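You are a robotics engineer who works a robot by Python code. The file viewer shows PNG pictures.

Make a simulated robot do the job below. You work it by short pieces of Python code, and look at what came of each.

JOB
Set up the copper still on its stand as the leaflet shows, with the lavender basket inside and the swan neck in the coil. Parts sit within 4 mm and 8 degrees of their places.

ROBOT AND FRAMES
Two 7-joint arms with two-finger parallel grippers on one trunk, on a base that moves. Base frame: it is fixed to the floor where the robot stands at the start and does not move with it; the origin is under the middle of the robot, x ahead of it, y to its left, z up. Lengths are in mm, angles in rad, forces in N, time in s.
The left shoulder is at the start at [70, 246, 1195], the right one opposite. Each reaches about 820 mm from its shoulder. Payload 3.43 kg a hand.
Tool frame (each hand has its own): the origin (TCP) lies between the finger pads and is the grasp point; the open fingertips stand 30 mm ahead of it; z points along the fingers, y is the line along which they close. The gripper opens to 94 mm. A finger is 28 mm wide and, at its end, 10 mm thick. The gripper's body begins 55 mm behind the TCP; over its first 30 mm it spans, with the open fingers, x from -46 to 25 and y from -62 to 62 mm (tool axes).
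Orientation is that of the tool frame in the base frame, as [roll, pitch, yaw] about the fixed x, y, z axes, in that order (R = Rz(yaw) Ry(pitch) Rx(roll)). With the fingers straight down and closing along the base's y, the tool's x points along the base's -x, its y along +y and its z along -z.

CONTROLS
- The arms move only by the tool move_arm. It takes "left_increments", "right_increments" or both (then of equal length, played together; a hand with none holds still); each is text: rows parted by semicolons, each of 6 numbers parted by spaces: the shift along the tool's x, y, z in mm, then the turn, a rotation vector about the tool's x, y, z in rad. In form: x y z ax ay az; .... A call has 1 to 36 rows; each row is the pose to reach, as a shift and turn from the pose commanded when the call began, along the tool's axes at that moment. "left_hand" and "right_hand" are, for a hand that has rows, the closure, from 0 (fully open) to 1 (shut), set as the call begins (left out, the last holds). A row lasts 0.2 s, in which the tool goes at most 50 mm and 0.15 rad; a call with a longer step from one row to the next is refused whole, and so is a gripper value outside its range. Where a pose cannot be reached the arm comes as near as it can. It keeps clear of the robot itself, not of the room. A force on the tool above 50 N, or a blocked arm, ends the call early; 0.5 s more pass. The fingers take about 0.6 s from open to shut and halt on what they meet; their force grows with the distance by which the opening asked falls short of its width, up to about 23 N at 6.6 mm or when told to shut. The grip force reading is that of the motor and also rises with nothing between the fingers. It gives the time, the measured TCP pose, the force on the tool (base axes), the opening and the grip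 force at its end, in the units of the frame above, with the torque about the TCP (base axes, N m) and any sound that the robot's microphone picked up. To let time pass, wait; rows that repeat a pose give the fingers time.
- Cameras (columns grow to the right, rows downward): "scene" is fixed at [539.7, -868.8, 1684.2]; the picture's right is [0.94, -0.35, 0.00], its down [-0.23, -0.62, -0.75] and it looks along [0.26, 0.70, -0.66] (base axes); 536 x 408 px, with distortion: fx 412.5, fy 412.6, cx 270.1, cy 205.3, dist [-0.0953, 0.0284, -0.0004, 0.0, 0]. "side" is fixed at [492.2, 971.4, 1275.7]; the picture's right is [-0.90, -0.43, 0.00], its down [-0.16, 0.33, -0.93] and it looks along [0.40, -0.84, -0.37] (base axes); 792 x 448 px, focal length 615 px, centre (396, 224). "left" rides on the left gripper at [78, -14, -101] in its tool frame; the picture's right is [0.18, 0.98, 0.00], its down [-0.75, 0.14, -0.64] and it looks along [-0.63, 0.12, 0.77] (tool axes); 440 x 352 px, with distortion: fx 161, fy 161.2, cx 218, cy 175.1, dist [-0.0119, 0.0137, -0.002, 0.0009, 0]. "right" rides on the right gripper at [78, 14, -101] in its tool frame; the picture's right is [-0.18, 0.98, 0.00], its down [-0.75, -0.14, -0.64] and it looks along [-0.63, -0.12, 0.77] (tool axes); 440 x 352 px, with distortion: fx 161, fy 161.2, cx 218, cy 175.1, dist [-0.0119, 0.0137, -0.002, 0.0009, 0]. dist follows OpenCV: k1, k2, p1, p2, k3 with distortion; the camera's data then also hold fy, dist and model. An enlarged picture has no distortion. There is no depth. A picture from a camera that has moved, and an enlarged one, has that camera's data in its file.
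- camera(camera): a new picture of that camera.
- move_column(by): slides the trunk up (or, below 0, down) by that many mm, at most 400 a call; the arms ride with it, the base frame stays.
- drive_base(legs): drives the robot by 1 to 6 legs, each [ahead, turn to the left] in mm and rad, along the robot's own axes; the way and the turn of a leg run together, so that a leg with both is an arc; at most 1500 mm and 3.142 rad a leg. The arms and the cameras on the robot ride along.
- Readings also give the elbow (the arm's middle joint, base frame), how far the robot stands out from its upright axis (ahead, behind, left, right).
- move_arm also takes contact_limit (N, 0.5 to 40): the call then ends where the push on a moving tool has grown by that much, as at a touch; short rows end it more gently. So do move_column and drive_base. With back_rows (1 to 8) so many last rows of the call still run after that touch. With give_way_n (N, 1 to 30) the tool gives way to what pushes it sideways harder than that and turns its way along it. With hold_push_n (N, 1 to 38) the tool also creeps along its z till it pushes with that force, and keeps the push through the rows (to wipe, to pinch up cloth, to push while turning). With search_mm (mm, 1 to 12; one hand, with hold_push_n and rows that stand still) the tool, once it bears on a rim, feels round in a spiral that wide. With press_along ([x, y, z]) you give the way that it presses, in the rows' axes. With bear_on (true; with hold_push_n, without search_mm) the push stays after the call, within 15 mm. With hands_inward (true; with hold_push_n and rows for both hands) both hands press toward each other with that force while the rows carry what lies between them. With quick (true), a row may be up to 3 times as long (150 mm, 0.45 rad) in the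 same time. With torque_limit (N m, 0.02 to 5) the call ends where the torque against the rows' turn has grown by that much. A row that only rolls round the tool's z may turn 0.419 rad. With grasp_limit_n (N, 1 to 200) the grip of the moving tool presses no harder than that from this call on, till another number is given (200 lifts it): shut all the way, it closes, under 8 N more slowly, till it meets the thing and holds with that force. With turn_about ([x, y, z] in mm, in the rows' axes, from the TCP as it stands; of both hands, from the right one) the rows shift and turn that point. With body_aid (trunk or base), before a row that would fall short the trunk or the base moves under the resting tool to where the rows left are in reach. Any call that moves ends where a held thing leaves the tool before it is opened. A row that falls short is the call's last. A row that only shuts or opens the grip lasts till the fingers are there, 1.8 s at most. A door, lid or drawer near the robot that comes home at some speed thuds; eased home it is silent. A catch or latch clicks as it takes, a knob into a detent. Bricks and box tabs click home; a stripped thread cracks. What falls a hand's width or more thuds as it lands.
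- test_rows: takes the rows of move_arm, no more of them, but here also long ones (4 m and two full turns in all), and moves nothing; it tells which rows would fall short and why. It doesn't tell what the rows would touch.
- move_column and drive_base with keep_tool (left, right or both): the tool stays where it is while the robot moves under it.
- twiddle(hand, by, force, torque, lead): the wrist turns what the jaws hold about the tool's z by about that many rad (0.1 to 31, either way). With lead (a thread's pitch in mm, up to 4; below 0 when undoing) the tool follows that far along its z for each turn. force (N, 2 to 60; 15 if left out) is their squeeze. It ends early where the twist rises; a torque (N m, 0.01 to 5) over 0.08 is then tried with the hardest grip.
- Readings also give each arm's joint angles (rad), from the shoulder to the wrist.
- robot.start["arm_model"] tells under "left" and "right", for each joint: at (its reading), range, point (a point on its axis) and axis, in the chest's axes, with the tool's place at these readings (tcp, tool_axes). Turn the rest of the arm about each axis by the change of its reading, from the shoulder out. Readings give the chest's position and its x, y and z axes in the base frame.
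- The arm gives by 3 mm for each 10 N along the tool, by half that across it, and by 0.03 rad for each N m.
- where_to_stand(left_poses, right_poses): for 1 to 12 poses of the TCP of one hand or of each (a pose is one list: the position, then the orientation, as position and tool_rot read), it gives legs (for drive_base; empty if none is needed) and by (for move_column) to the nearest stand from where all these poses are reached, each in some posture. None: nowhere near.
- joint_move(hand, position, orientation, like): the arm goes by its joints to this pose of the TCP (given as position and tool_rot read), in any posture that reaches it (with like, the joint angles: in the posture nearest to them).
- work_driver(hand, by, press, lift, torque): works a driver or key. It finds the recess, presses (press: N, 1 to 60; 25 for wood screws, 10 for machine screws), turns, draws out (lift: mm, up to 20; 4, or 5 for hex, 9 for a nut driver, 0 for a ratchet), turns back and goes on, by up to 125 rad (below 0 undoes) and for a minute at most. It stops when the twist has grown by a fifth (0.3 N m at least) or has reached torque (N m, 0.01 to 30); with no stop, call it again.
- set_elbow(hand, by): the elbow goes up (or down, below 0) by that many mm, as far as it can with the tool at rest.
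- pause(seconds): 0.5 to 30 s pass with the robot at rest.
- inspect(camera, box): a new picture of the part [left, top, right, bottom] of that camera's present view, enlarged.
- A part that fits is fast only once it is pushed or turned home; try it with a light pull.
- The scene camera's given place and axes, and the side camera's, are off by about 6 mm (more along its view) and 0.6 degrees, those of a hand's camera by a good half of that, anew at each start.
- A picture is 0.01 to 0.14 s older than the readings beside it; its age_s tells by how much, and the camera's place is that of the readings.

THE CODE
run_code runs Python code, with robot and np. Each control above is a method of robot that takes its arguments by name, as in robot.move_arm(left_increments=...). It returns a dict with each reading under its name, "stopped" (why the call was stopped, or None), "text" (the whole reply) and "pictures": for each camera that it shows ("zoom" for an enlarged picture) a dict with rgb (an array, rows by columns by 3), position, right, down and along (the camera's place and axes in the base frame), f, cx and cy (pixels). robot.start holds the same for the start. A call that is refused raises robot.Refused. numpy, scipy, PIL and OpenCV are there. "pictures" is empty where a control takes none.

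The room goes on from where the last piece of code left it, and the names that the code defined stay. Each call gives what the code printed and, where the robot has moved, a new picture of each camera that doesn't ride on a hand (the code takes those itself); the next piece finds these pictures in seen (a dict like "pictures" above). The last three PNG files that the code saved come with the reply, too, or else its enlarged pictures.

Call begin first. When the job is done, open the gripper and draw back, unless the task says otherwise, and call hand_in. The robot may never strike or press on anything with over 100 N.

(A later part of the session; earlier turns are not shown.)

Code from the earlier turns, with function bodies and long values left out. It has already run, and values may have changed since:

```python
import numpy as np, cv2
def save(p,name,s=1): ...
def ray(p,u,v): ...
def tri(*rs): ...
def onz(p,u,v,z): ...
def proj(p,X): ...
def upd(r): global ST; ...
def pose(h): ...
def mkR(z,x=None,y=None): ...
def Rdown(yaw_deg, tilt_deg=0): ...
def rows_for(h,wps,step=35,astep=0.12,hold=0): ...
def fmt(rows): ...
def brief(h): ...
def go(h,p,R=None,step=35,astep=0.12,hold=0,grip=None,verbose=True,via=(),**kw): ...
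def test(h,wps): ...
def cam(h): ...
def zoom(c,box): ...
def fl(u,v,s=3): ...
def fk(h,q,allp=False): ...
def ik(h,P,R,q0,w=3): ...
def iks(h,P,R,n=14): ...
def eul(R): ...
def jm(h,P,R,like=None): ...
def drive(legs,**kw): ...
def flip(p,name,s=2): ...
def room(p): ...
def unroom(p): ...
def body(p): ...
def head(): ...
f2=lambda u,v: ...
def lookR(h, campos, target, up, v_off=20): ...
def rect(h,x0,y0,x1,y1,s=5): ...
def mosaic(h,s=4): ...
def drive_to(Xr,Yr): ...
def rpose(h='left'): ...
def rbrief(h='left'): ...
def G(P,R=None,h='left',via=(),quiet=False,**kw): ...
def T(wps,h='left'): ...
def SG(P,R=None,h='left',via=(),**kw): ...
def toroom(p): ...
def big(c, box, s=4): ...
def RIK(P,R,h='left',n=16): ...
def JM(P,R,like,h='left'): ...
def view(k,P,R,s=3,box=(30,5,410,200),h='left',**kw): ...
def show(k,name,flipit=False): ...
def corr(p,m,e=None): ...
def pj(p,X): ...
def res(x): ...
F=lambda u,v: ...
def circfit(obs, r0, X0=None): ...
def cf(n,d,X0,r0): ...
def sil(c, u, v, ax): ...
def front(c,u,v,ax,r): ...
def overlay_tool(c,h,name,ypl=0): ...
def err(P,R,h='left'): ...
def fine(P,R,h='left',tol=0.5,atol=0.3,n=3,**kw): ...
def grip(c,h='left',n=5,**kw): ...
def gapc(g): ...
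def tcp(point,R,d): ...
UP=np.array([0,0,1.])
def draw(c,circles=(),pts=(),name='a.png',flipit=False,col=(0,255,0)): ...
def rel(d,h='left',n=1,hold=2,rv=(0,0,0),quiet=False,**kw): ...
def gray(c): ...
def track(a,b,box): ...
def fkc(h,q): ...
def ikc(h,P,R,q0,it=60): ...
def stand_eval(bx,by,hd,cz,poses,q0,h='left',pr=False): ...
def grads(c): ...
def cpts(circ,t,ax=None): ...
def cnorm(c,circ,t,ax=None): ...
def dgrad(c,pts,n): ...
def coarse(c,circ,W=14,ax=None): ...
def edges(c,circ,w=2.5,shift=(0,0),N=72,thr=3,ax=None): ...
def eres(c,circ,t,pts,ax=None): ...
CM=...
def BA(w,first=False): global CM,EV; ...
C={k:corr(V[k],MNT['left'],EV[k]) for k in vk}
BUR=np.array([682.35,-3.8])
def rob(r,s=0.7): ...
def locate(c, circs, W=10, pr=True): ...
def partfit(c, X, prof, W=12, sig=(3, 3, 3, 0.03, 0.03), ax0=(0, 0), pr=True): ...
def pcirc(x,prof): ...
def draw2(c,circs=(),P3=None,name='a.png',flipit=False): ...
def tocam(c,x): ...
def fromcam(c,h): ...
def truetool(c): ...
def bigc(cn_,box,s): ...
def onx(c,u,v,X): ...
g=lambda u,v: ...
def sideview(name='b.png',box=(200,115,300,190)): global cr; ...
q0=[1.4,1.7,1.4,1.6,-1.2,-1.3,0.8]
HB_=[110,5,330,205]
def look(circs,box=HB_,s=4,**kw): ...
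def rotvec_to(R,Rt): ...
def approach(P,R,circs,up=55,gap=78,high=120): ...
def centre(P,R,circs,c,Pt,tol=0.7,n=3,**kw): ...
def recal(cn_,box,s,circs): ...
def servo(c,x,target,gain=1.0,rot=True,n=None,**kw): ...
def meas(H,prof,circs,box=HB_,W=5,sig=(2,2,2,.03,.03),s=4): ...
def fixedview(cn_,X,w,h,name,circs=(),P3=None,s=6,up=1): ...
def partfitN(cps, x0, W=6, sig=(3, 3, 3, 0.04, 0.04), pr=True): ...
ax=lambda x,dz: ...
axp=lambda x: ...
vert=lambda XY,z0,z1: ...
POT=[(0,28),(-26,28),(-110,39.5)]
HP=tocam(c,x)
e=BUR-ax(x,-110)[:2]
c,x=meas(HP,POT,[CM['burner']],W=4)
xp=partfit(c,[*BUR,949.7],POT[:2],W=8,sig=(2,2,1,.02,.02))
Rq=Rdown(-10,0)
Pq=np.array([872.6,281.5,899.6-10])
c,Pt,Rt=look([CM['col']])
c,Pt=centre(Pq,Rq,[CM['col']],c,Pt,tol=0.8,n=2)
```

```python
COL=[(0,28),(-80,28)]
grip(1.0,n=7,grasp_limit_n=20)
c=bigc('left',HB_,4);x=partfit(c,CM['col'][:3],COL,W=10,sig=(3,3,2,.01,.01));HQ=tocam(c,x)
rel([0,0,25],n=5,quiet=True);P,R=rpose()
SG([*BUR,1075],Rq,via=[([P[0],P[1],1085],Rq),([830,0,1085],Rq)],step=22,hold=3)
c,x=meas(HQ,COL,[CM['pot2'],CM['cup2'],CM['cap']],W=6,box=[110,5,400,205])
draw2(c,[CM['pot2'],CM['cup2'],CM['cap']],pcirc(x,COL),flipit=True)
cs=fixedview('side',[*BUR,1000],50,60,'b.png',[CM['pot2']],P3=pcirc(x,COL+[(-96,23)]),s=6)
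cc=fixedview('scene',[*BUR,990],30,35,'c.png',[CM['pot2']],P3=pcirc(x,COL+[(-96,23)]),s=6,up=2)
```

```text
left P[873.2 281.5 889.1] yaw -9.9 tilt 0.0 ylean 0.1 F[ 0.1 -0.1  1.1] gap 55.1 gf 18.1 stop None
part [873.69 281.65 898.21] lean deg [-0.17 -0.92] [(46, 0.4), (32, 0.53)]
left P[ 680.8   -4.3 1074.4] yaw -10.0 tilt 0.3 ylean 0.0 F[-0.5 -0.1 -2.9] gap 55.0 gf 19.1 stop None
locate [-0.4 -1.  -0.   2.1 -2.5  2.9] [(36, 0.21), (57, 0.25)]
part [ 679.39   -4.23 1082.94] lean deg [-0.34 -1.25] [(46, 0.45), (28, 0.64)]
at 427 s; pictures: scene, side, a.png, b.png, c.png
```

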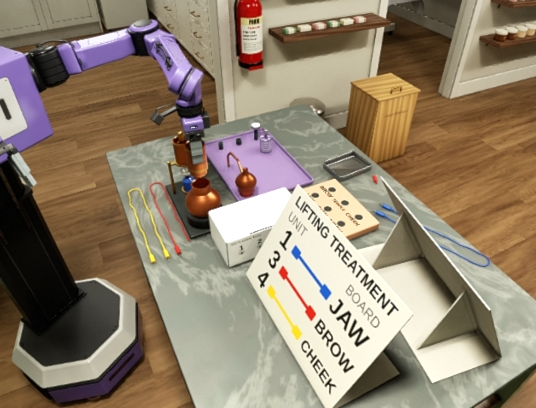

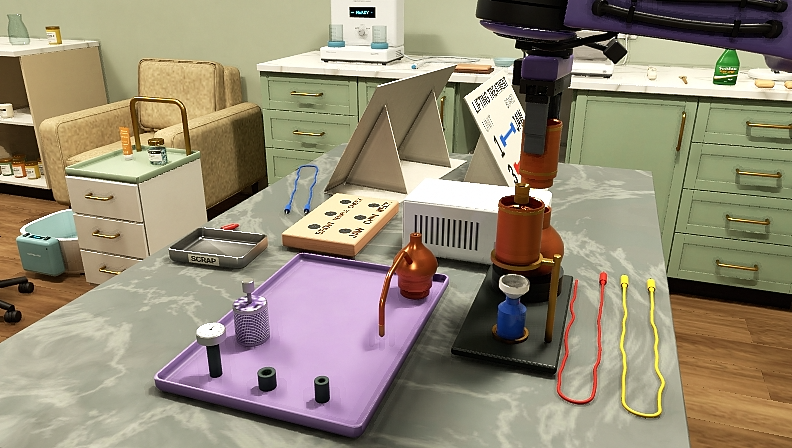

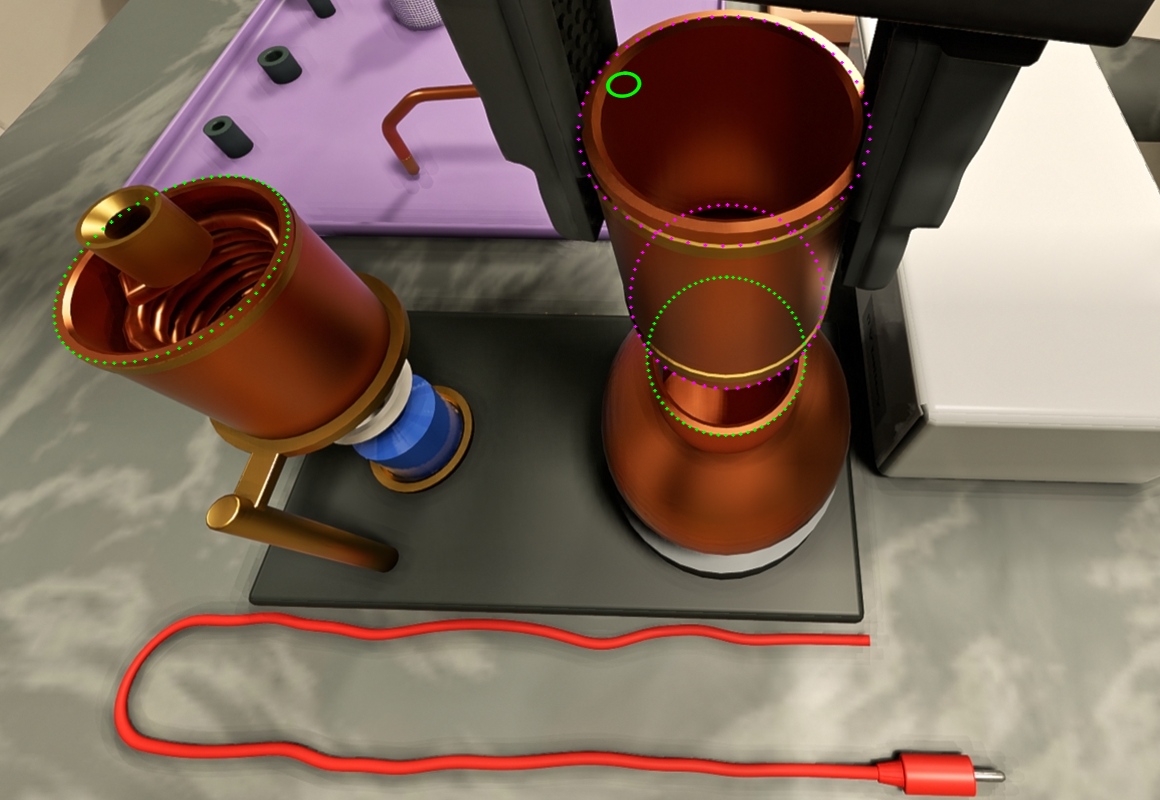

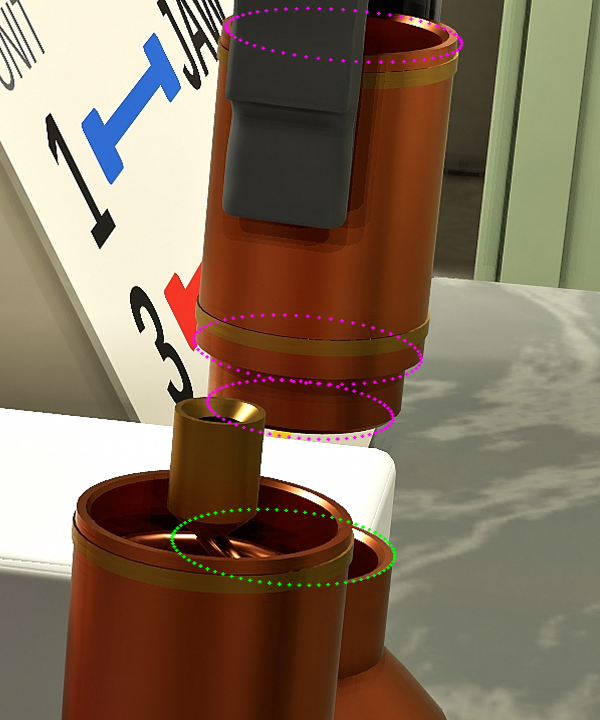

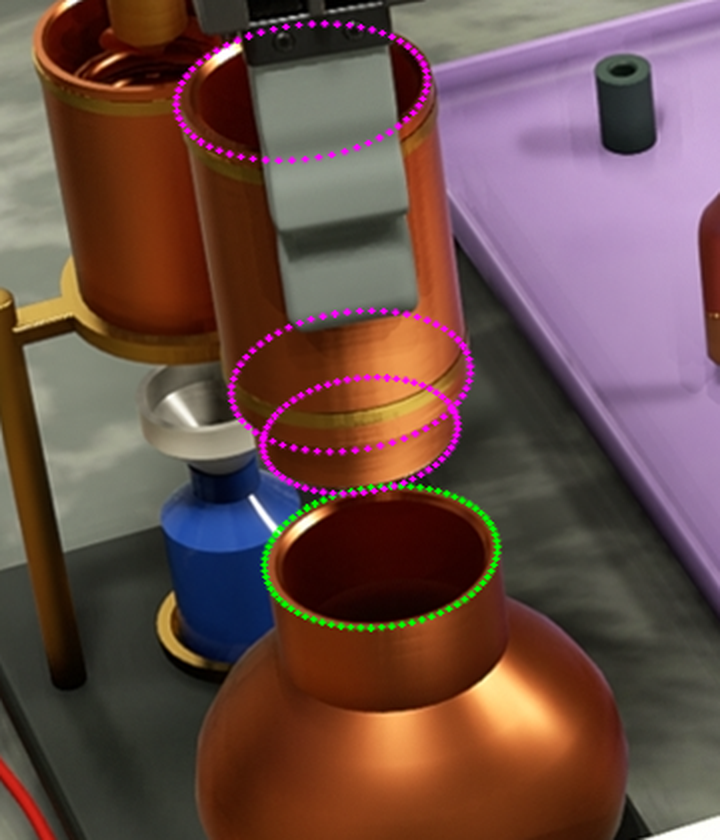

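```python
Pt,Rt=truetool(c);x0=np.r_[Pt+[0,0,10.3],0,-0.004];print(x0)
x=partfitN([(c,[(0,28,0)]),(cs,[(0,28,0),(-80,28,1),(-70.3,28.4,1)]),(cc,[(0,28,0)])],x0,W=3,sig=(1,1,1,.008,.008));HQ=tocam(c,x)
draw2(c,[CM['pot2'],CM['cup2']],pcirc(x,COL),flipit=True)
draw2(cs,[CM['pot2']],pcirc(x,COL+[(-96,23.5)]),name='b.png')
```

```text
[ 679.8455562    -5.02615832 1083.9106099     0.           -0.004     ]
partN [ 680.65   -4.73 1084.03] lean deg [ 0.09 -0.1 ] [(60, 0.75), (34, 0.57), (42, 0.3), (38, 0.22), (52, 0.67)]
at 427 s; pictures: a.png, b.png
```

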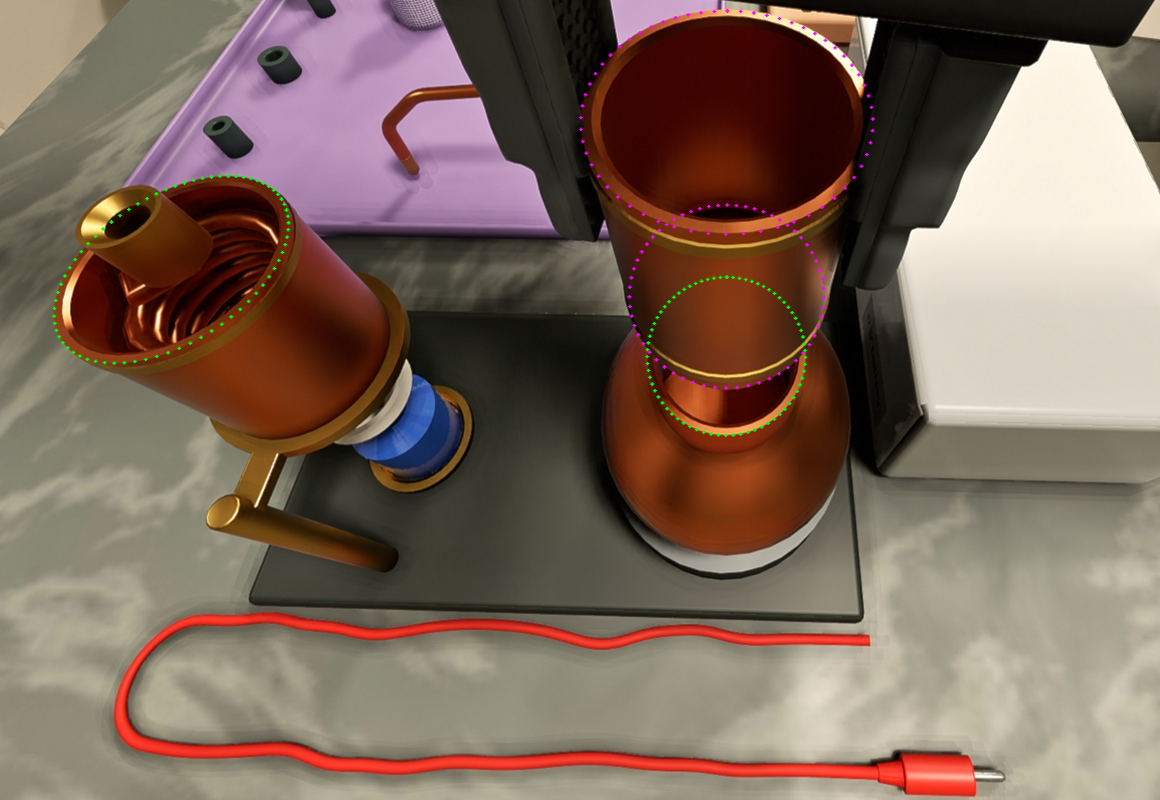

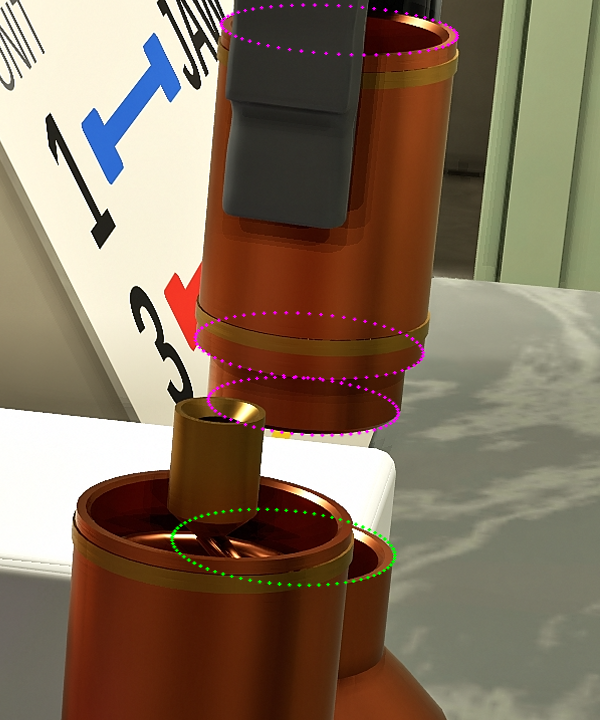

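```python
def held(H,circs,box=[110,5,400,205]):
    c=locate(bigc('left',box,4),circs,W=7);x=fromcam(c,H);print('held',x[:3].round(2),np.degrees(x[3:]).round(2));return c,x
servo(c,x,[682.9,-4.4,1051],n=8,contact_limit=3)
c,x=held(HQ,[CM['pot2'],CM['cup2']])
draw2(c,[CM['pot2'],CM['cup2']],pcirc(x,COL),flipit=True)
cs=fixedview('side',[*BUR,990],35,45,'b.png',s=6,up=2)
cc=fixedview('scene',[*BUR,970],22,25,'c.png',s=6,up=3)
```

```text
asked [  2.23   0.31 -33.03] got [  2.78   0.46 -33.9 ] left P[ 683.6   -3.8 1040.5] yaw -10.0 tilt 0.3 ylean 0.0 F[ 0.1 -0.2 -1.7] gap 55.0 gf 18.6 stop None
locate [ 0.   0.2  0.6  0.8 -1.   4.5] [(35, 0.26), (40, 0.36)]
held [ 683.45   -4.46 1049.73] [ 0.03 -0.21]
at 429 s; pictures: scene, side, a.png, b.png, c.png
```

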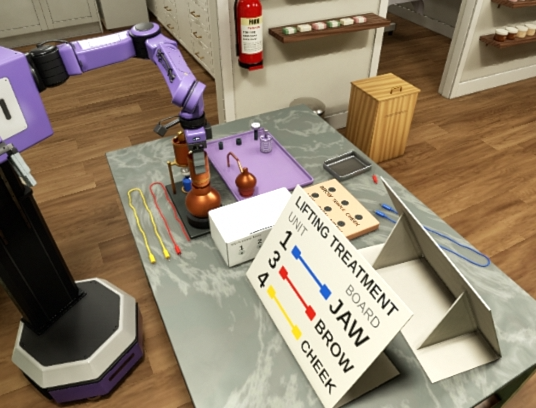

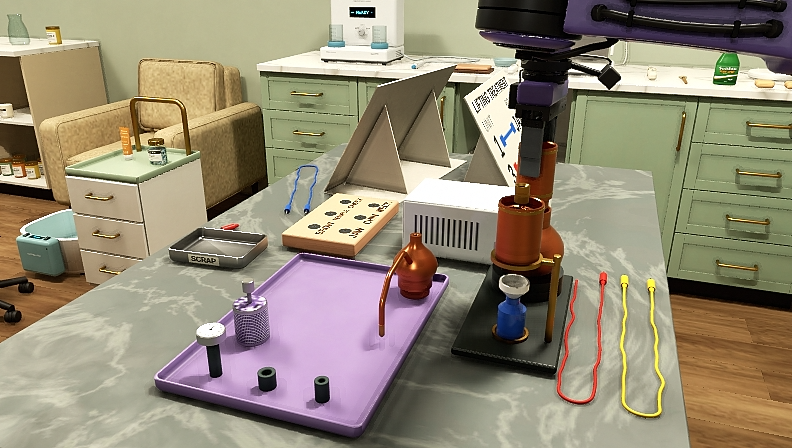

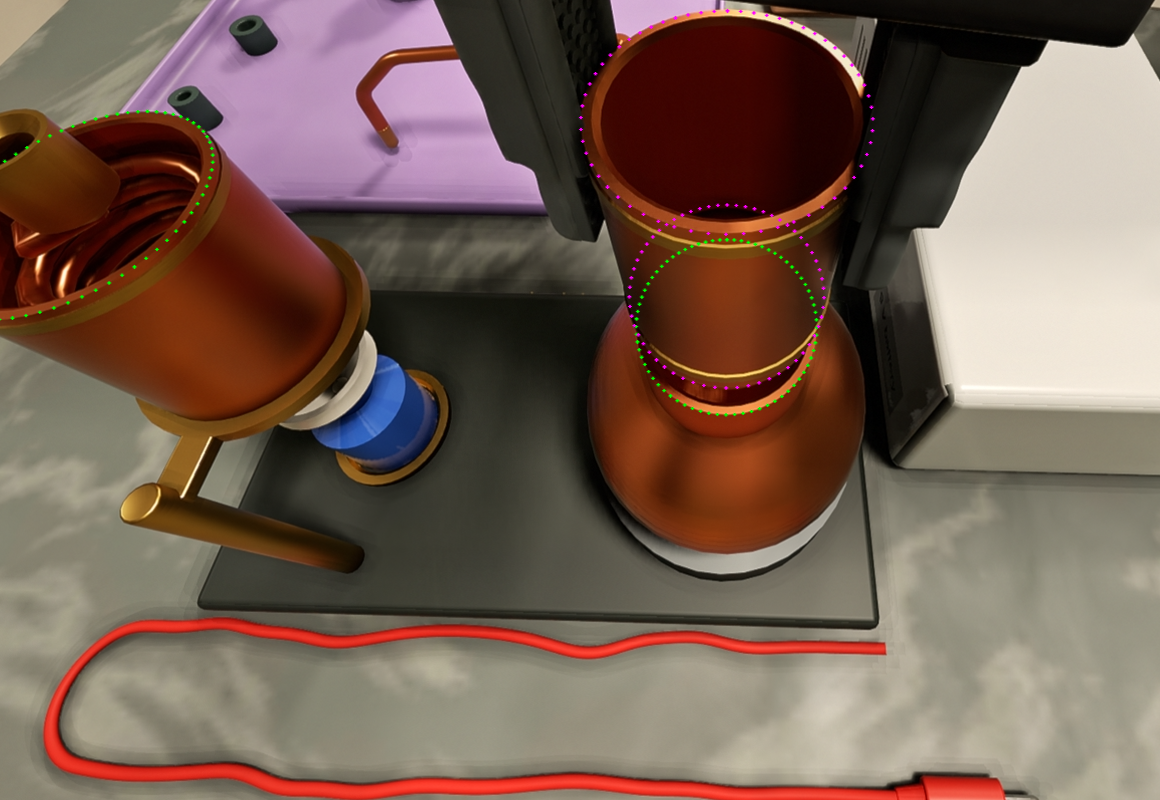

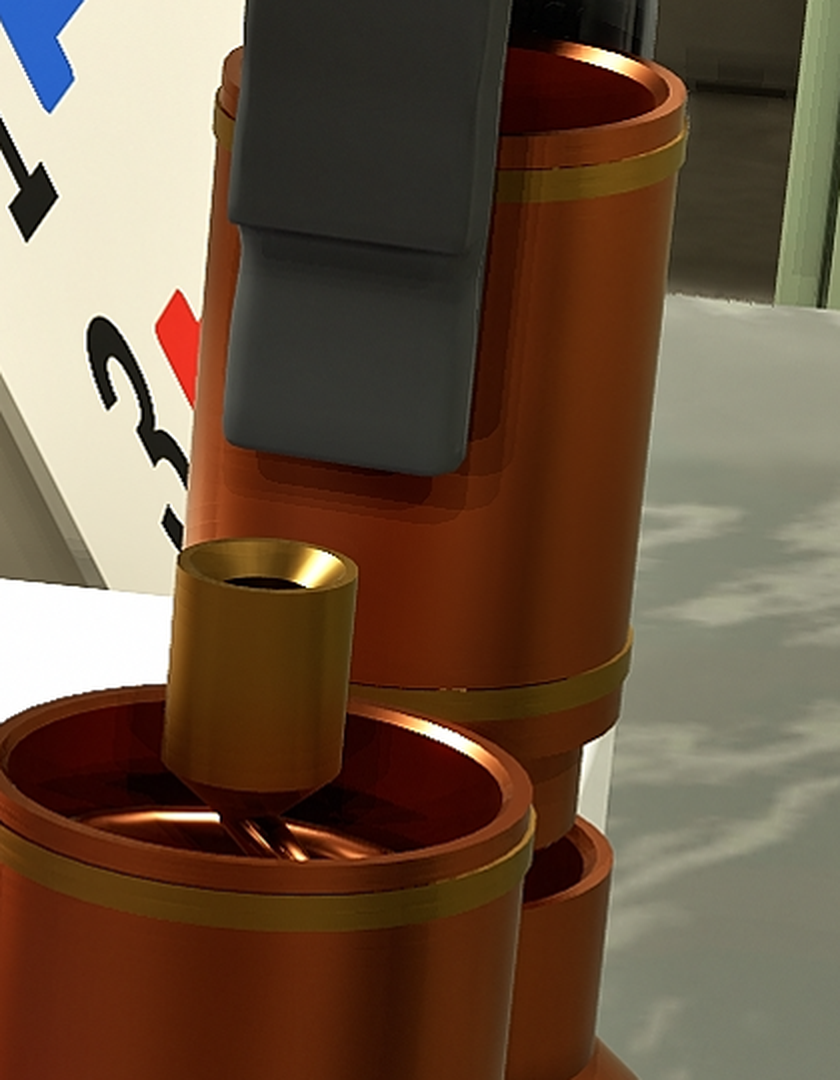

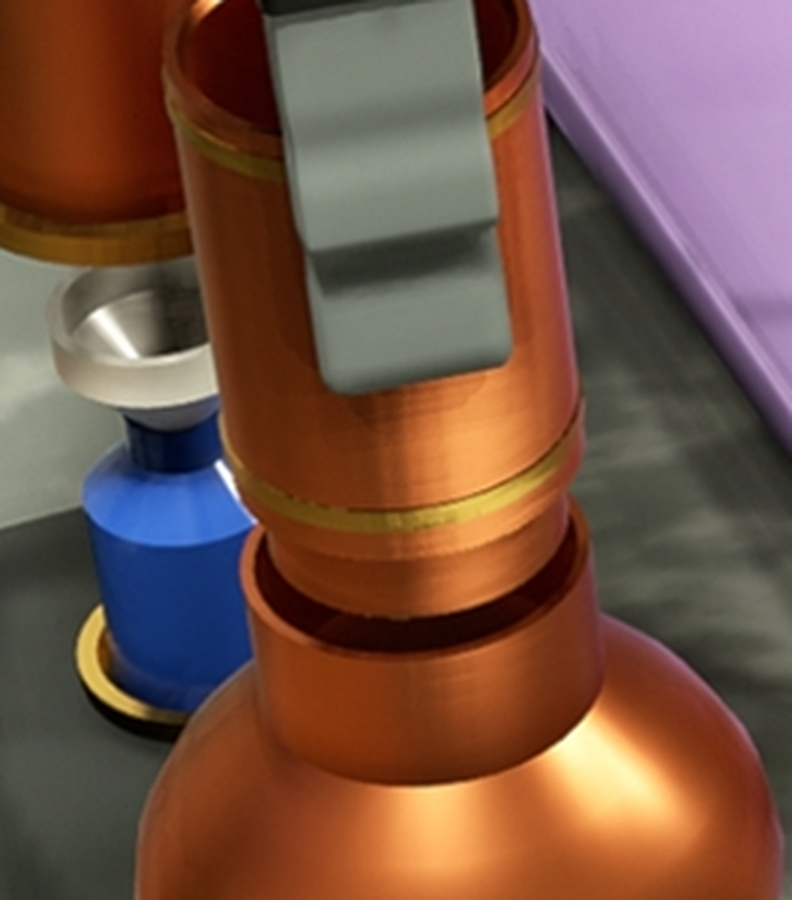

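```python
rel([-0.5,0,-1.5],n=2)
rel([0,0,-22],n=20,contact_limit=4.5)
c,x=held(HQ,[CM['cup2'],[682.5,-4.4,924,28]])
cs=fixedview('side',[*BUR,990],35,45,'b.png',s=6,up=1.5)
cc=fixedview('scene',[*BUR,970],22,25,'c.png',s=6,up=3)
```

```text
asked [-0.5  0.  -1.5] got [ 0.85 -1.22 -1.6 ] left P[ 684.5   -5.  1038.9] yaw -10.0 tilt 0.3 ylean -0.0 F[-0.  -0.1 -2.3] gap 55.0 gf 18.6 stop None
asked [  0   0 -22] got [ -2.21   0.08 -19.5 ] left P[ 682.3   -4.9 1019.4] yaw -10.0 tilt 0.2 ylean 0.0 F[ 0.  -0.4 -1.8] gap 55.0 gf 17.9 stop stopped in row 20 (left hand): the force on the tool changed by as much as was asked; the commanded pose now lies on the row's line, as far along as the tool got
locate [ 0.2 -0.2 -0.6  1.7 -0.2  2.6] [(34, 0.24), (36, 0.35)]
held [ 682.83   -5.19 1029.71] [ 0.12 -0.02]
at 435 s; pictures: scene, side, b.png, c.png
```

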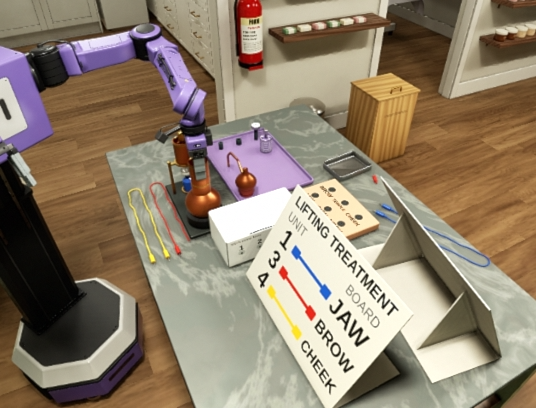

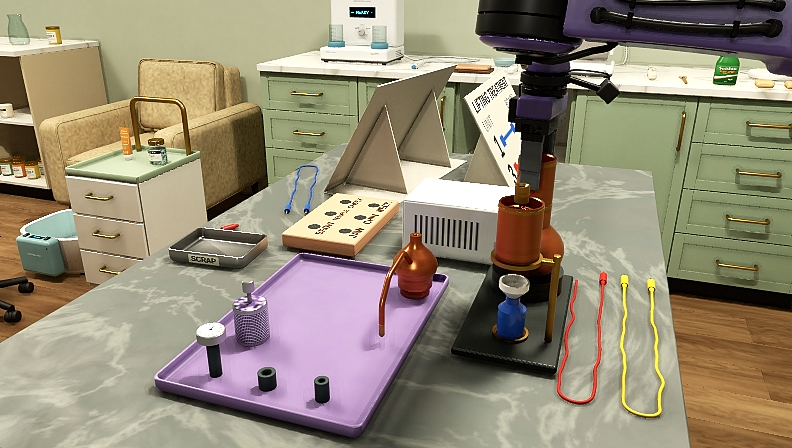

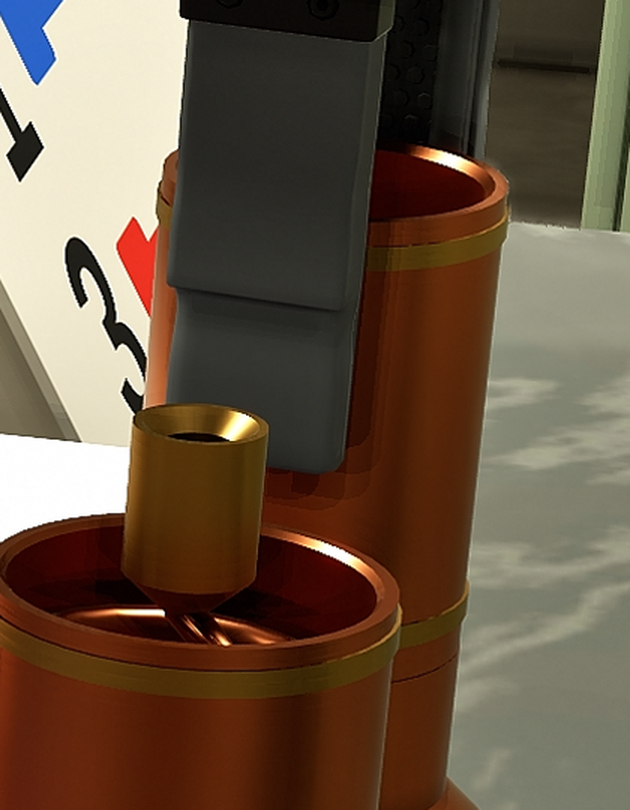

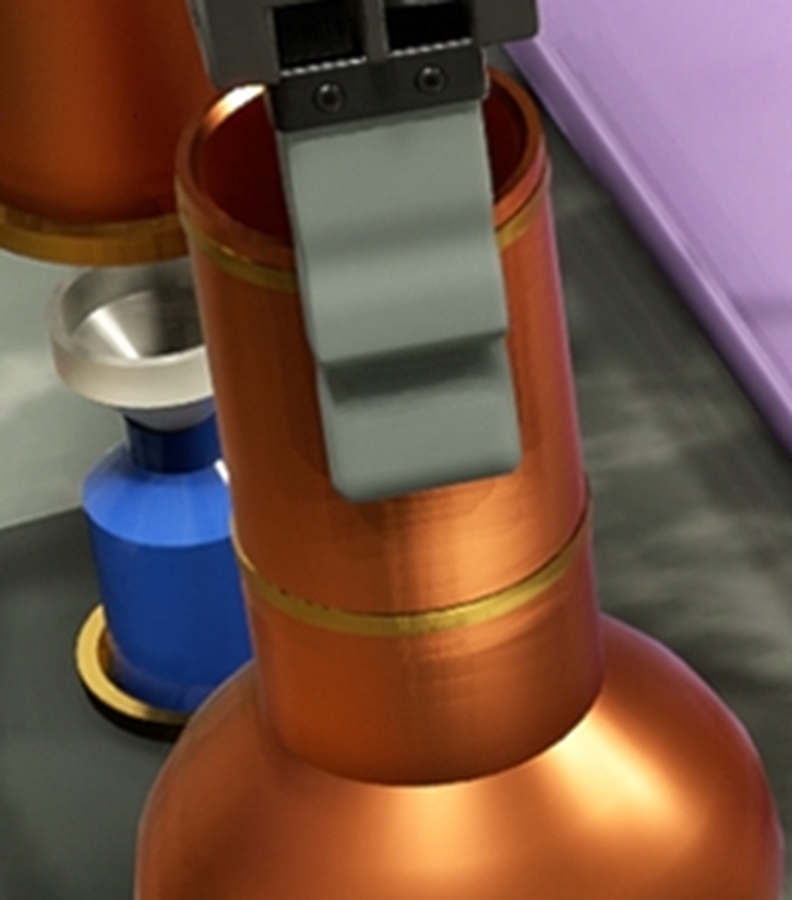

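```python
rel([0,0,-0.4],n=1,hold=1)
grip(gapc(78),n=6)
rel([0,0,65],n=8,contact_limit=3)
CM['col2']=np.array([682.8,-4.9,1029.8,28])
c=locate(bigc('left',[110,5,400,205],4),[CM['cup2'],CM['sock'],CM['cap'],CM['col2']],W=6);cA=c
SG([740,-12,1110],Rq,step=15,hold=2)
c=locate(bigc('left',[110,5,400,205],4),[CM['cup2'],CM['sock'],CM['cap'],CM['col2']],W=6)
cs=fixedview('side',[*BUR,990],45,55,'b.png',s=6)
xq=partfitN([(cA,[(0,28,0)]),(c,[(0,28,0)]),(cs,[(0,28,0)])],[*CM['col2'][:3],0,0],W=3,sig=(1,1,1,.005,.005))
draw2(c,[CM['col2'],CM['sock']],flipit=True)
```

```text
asked [ 0.   0.  -0.4] got [0. 0. 0.] left P[ 682.3   -4.9 1019.4] yaw -10.0 tilt 0.3 ylean 0.0 F[ 0.1 -0.3 -2.1] gap 55.0 gf 18.0 stop None
left P[ 682.5   -5.  1019.3] yaw -10.0 tilt 0.3 ylean 0.0 F[ 0.7 -0.5  0. ] gap 78.1 gf 0.1 stop None
asked [ 0  0 65] got [-0.25  1.24 65.6 ] left P[ 682.2   -3.7 1084.9] yaw -10.0 tilt 0.3 ylean 0.0 F[-0.1 -0.3  0.4] gap 78.1 gf 0.0 stop None
locate [-0.4 -0.9  1.3  0.2 -2.3  4.9] [(58, 0.26), (62, 0.29), (69, 0.26), (67, 0.24)]
left P[ 741.8  -12.7 1108.6] yaw -10.2 tilt -0.1 ylean 0.1 F[-0.4  0.1 -0.4] gap 78.1 gf 0.0 stop None
locate [-0.8  0.1  0.5  0.1 -2.   4.5] [(47, 0.25), (52, 0.25), (71, 0.27), (70, 0.28)]
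partN [ 682.84   -4.91 1029.97] lean deg [0.49 0.03] [(88, 0.26), (95, 0.47), (77, 0.6)]
at 442 s; pictures: scene, side, b.png, a.png
```

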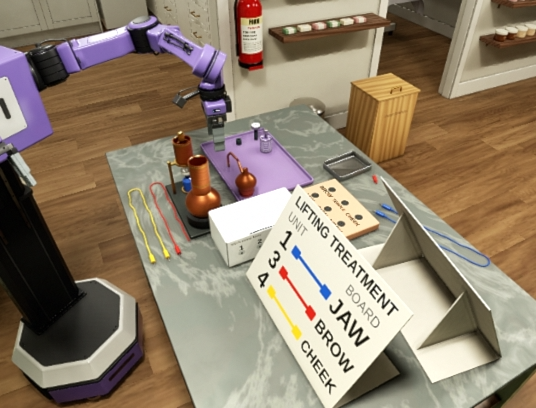

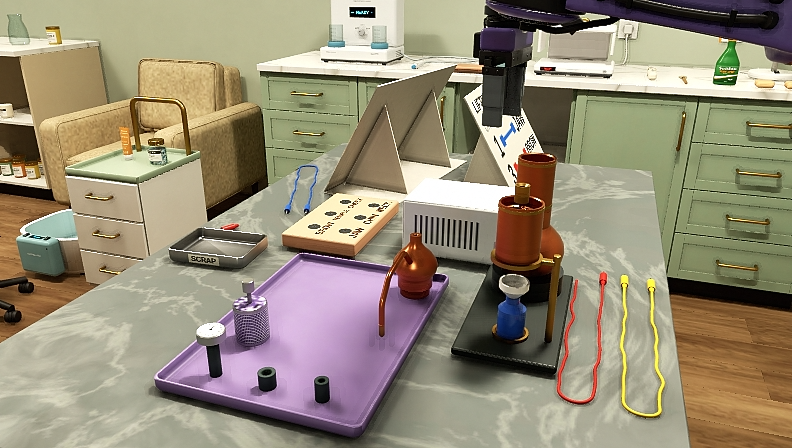

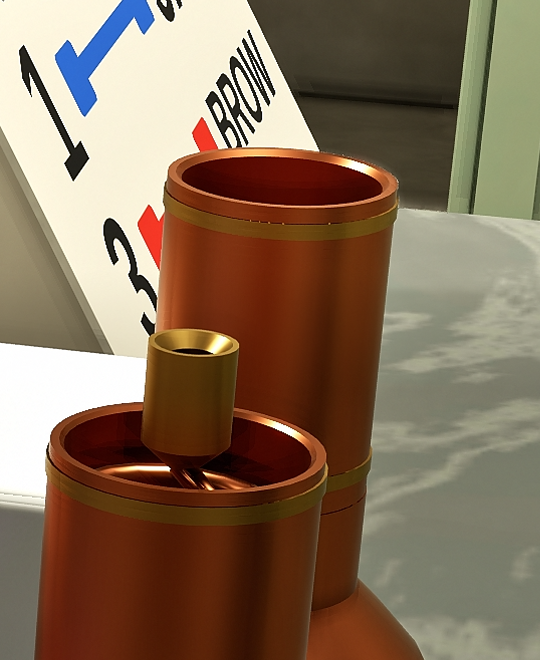

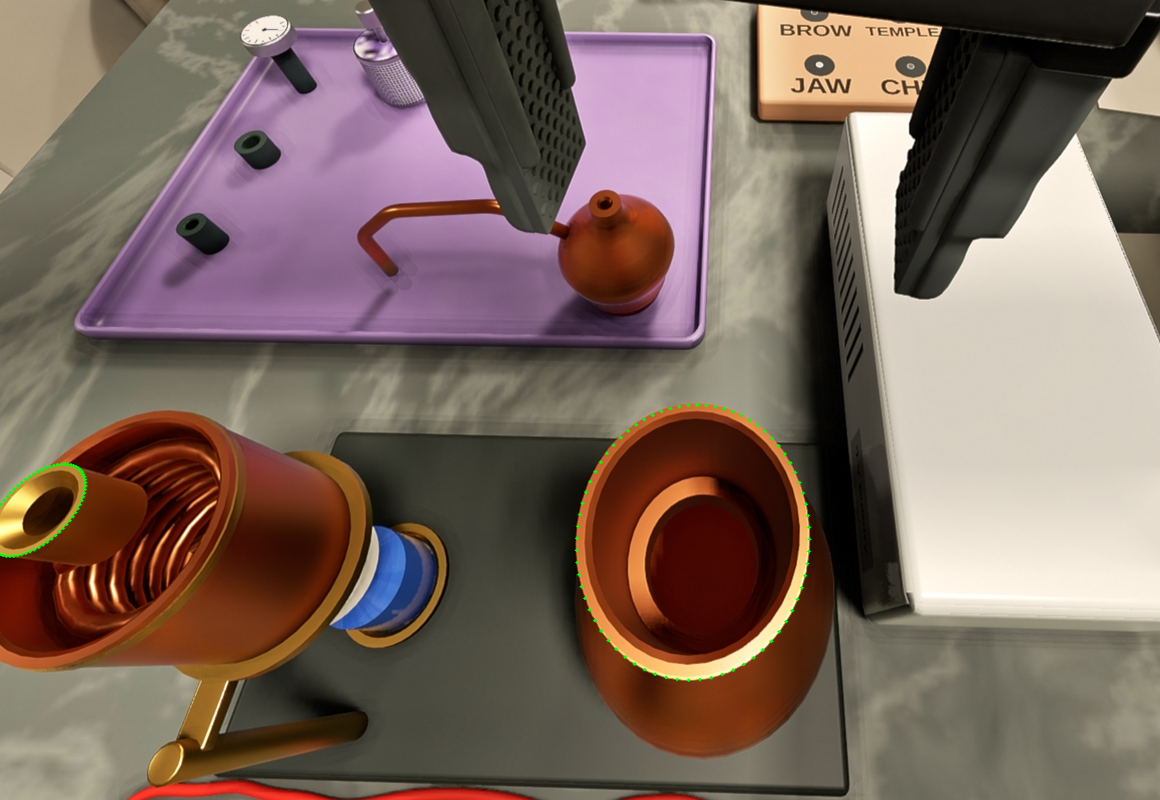

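```python
CM['col2']=np.r_[xq[:3],28]
H_,W_=c['rgb'].shape[:2];ff=lambda u,v:(W_-1-u,H_-1-v)
for uv in[(628,570),(705,477),(650,505)]:
    for z in(950,952,954,956):
        p=onz(c,*ff(*uv),z);print(z,round(np.linalg.norm(p[:2]-CM['col2'][:2]),1),end=' | ')
    print()
print('inner top r',[round(np.linalg.norm(onz(c,*ff(*uv),1028.3)[:2]-CM['col2'][:2]),1) for uv in[(592,545),(700,417),(690,662)]])
xb=partfitN([(C[k],[(0,7.2,0)]) for k in(3,4,5)]+[(C[k],[(-36,23.5,0)]) for k in(3,4,5,13)],[1029.6,259.4,895.9,0,0],W=3,sig=(1,1,1,.002,.002))
Rb_=Rdown(-10,15)
for tl in(10,15,20):
    R=Rdown(-10,tl)
    for cz in(1130,1180,1240): print(tl,cz,round(float(stand_eval(129,272,-59.5,cz,[(tcp([1029.6,259.4,890],R,25),R)],q0)[0]),2))
```

```text
950 25.1 | 952 24.8 | 954 24.7 | 956 24.4 | 
950 25.4 | 952 25.0 | 954 24.7 | 956 24.3 | 
950 25.2 | 952 24.9 | 954 24.5 | 956 24.2 | 
inner top r [np.float64(24.5), np.float64(25.2), np.float64(25.1)]
partN [1029.44  259.62  895.56] lean deg [ 0.   -0.03] [(91, 0.48), (90, 0.65), (87, 0.2), (74, 0.29), (83, 0.44), (82, 0.43), (84, 0.58)]
10 1130 0.43
10 1180 0.3
10 1240 -0.15
15 1130 0.71
15 1180 0.65
15 1240 0.48
20 1130 0.89
20 1180 0.84
20 1240 0.71
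at 442 s; pictures: none, as the robot has not moved
```

```python
CM['knob']=np.array([1029.45,259.6,895.6,7.2]);CM['bask']=np.array([1029.45,259.6,859.6,23.5])
Pb_=tcp([1029.45,259.6,888.4],Rb_,27)
SG([900,120,1110],Rb_,step=25)
c,Pt,Rt=approach(Pb_,Rb_,[CM['bask'],CM['knob'],CM['thermo']],up=30,gap=36,high=110)
rel(Pb_-Pt,n=10,hold=3,rv=rotvec_to(Rb_,Rt),contact_limit=3)
c,Pt,Rt=look([CM['bask'],CM['knob'],CM['thermo']]);print('true',Pt.round(1),'want',Pb_.round(1))
c,Pt=centre(Pb_,Rb_,[CM['bask'],CM['knob'],CM['thermo']],c,Pt,tol=0.7,n=3)
draw2(c,[CM['bask'],CM['knob'],CM['thermo']],flipit=True)
cs=fixedview('side',[1029,259,870],45,60,'b.png',s=6)
```

```text
left P[ 899.9  119.4 1111.5] yaw -10.0 tilt 14.7 ylean 0.1 F[-0.5 -0.5  0.2] gap 78.1 gf 0.1 stop None
left P[1021.2  261.4 1022.7] yaw -10.0 tilt 15.1 ylean -0.0 F[ 0.3 -0.3  0.2] gap 35.8 gf 0.0 stop None
left P[1022.4  260.6  945.5] yaw -10.0 tilt 15.1 ylean 0.1 F[-0.4 -0.   0. ] gap 35.8 gf 0.1 stop None
locate [-0.2  0.5 -0.  -1.1  0.4 -0.4] [(63, 0.22), (69, 0.56), (72, 0.28)]
true [1022.8  260.5  946.1] want [1022.6  260.8  944.5]
asked [ -0.24   0.32 -31.59] got [ -0.76   0.4  -30.4 ] left P[1021.7  261.   915.1] yaw -9.8 tilt 14.9 ylean -0.3 F[ 0.3 -0.2  0.4] gap 35.8 gf 0.1 stop None
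locate [ 0.4  0.6  0.1 -1.6  0.4 -0.6] [(48, 0.25), (72, 0.26), (72, 0.23)]
true [1022.2  261.5  915.6] want [1022.6  260.8  914.5]
at 451 s; pictures: scene, side, a.png, b.png
```

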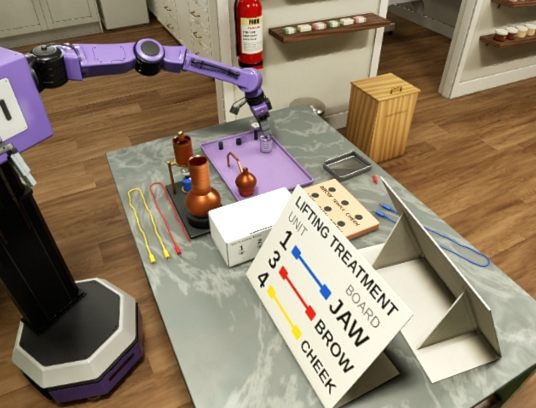

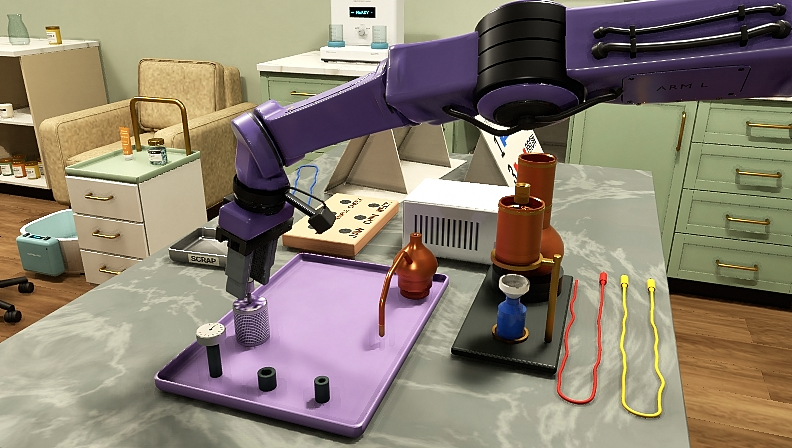

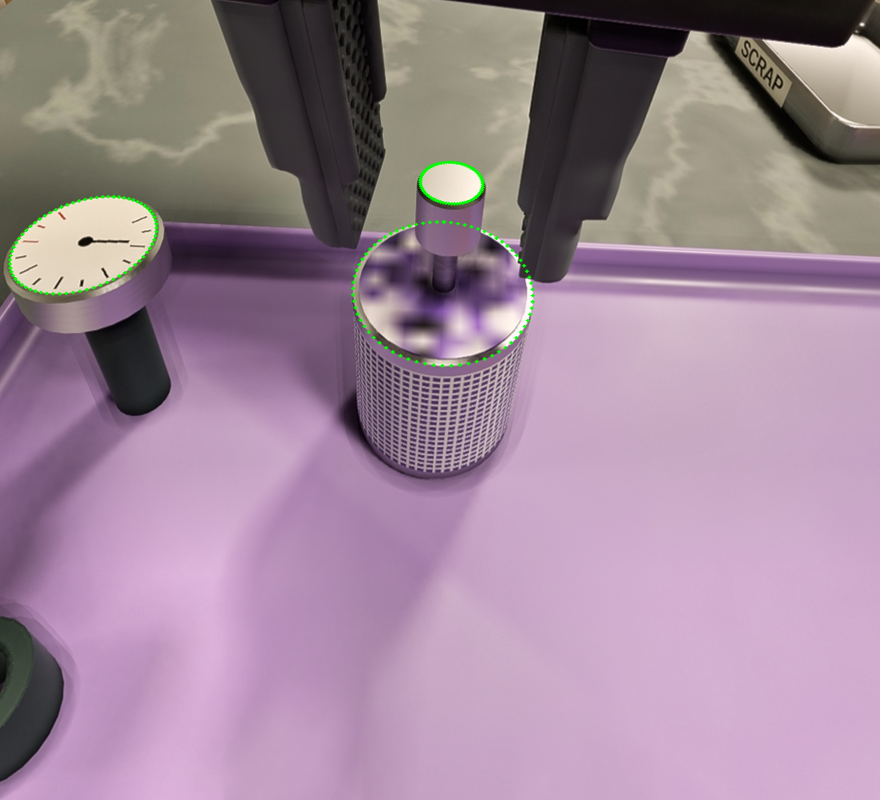

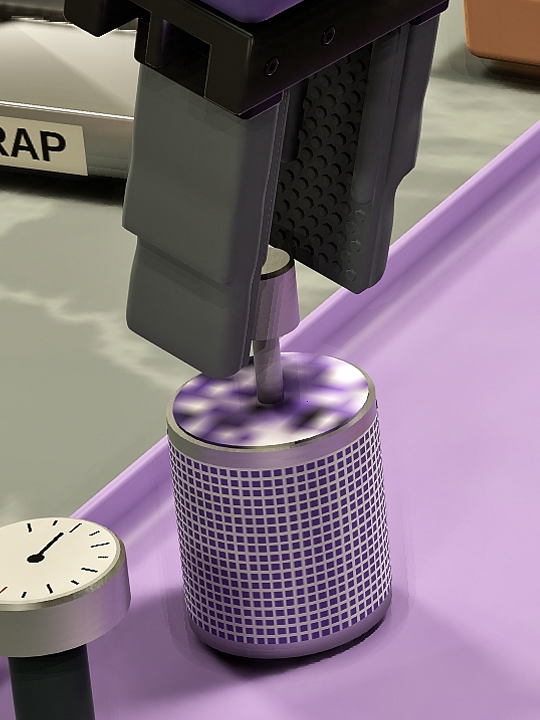

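```python
BAS=[(0,7.2),(-36,23.5)]
rel([0,-0.4,-1.5],n=2)
grip(1.0,n=7,grasp_limit_n=18)
c=locate(bigc('left',HB_,4),[CM['thermo']]);x=partfitN([(c,[(0,7.2,0),(-36,23.5,0)])],[*CM['knob'][:3],0,0],W=5,sig=(2,2,.7,.02,.02));HS=tocam(c,x)
rel([0,0,30],n=6,hold=3)
c=locate(bigc('left',HB_,4),[CM['thermo']]);x0=fromcam(c,HS)
cs=fixedview('side',[1029,259,890],45,60,'b.png',s=6)
x=partfitN([(c,[(0,7.2,0),(-36,23.5,0)]),(cs,[(-36,23.5,0)])],x0,W=4,sig=(1,1,1,.02,.02));HS=tocam(c,x)
draw2(c,[],pcirc(x,BAS+[(-91,23.5)]),flipit=True);draw2(cs,[],pcirc(x,BAS+[(-91,23.5)]),name='b.png')
```

```text
asked [ 0.  -0.4 -1.5] got [ 0.75  1.12 -1.2 ] left P[1022.4  262.1  913.9] yaw -9.9 tilt 14.9 ylean -0.4 F[-0.6  0.4  0.4] gap 35.8 gf 0.1 stop None
left P[1022.1  261.9  913.5] yaw -9.8 tilt 14.9 ylean -0.3 F[ 0.9  0.4 -0.3] gap 15.1 gf 15.4 stop None
locate [-1.4 -0.3 -0.3  0.1 -1.2 -0.4] [(72, 0.24)]
partN [1028.61  259.42  896.19] lean deg [-0.21  0.44] [(67, 0.22), (60, 0.22)]
asked [ 0  0 30] got [ 0.46 -0.36 28.3 ] left P[1022.5  261.5  941.8] yaw -9.8 tilt 14.9 ylean -0.3 F[-0.9  1.  -1.6] gap 15.1 gf 15.8 stop None
locate [-1.1 -0.1 -0.6  0.1 -0.7 -0.2] [(72, 0.23)]
partN [1028.98  259.62  925.25] lean deg [-0.26  0.41] [(71, 0.2), (58, 0.52), (64, 0.39)]
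at 456 s; pictures: scene, side, a.png, b.png
```

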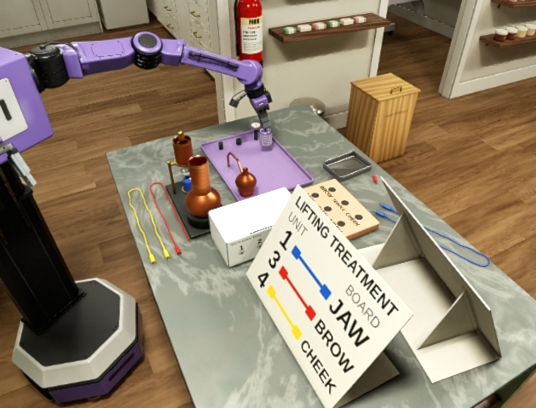

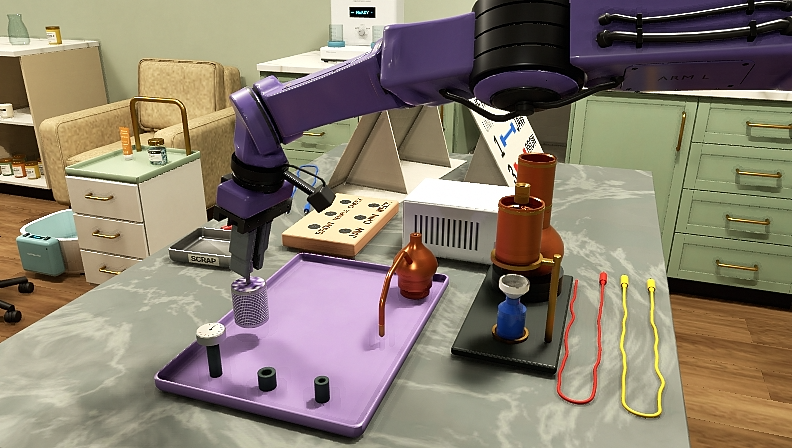

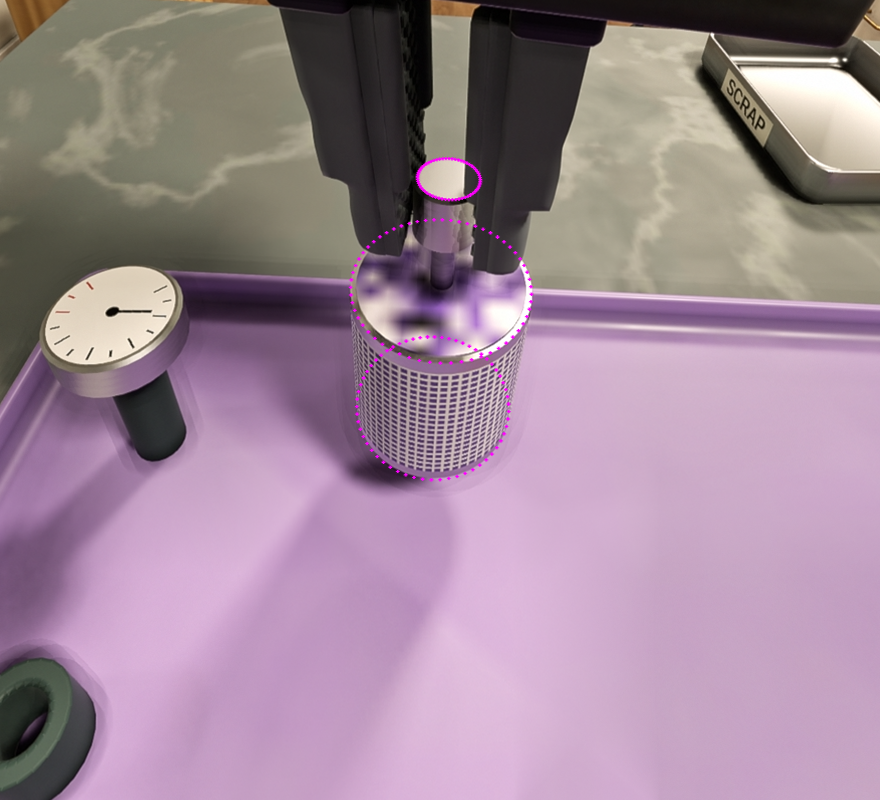

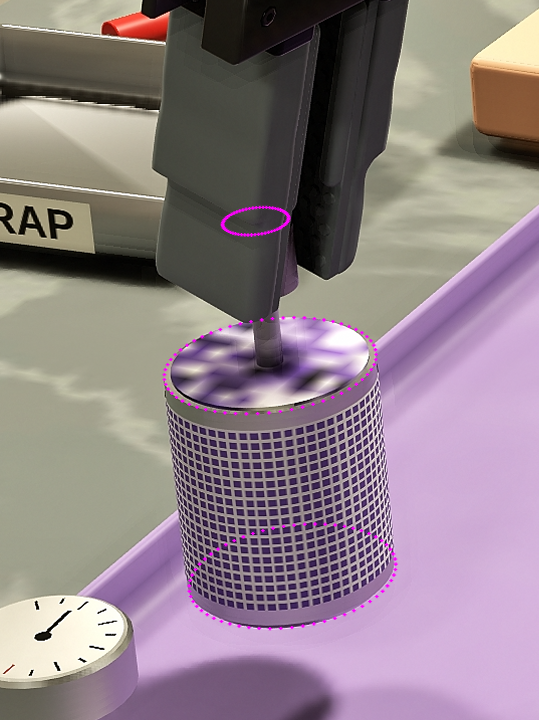

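```python
P,R=rpose();Pb2=tcp([*CM['col2'][:2],1145-7.2],Rb_,27)
SG(Pb2,Rb_,via=[([1000,240,1100],Rb_),([850,20,1170],Rb_)],step=22,hold=3)
FIX=[CM['col2'],CM['sock'],CM['cup2']]
def basket_meas(z):
    global HS
    c=locate(bigc('left',[110,5,400,205],4),FIX,W=7);x0=fromcam(c,HS)
    cs=fixedview('side',[*BUR,z],40,55,'b.png',s=6);cc=fixedview('scene',[*BUR,z],25,32,'c.png',s=6)
    x=partfitN([(c,[(0,7.2,0),(-36,23.5,0)]),(cs,[(-36,23.5,0),(-90.5,23.5,1)])],x0,W=4,sig=(1,1,1,.02,.02));HS=tocam(c,x)
    draw2(c,FIX,pcirc(x,BAS+[(-90.5,23.5)]),flipit=True);draw2(cs,[CM['col2']],pcirc(x,BAS+[(-90.5,23.5)]),name='b.png');save(cc,'c.png',2.5)
    print('bottom',ax(x,-91).round(2));return c,x
c,x=basket_meas(1075)
```

```text
left P[ 674.1   -3.7 1163.5] yaw -9.9 tilt 15.1 ylean 0.1 F[-0.8  0.  -0.2] gap 15.1 gf 15.1 stop None
locate [ 0.2 -0.5  0.6 -0.2 -2.7  3.8] [(43, 0.37), (64, 0.28), (62, 0.23)]
partN [ 680.75   -5.59 1147.03] lean deg [-0.08 -0.32] [(67, 0.32), (57, 0.37), (90, 0.77), (40, 0.54)]
bottom [ 681.26   -5.72 1056.04]
at 463 s; pictures: scene, side, a.png, b.png, c.png
```

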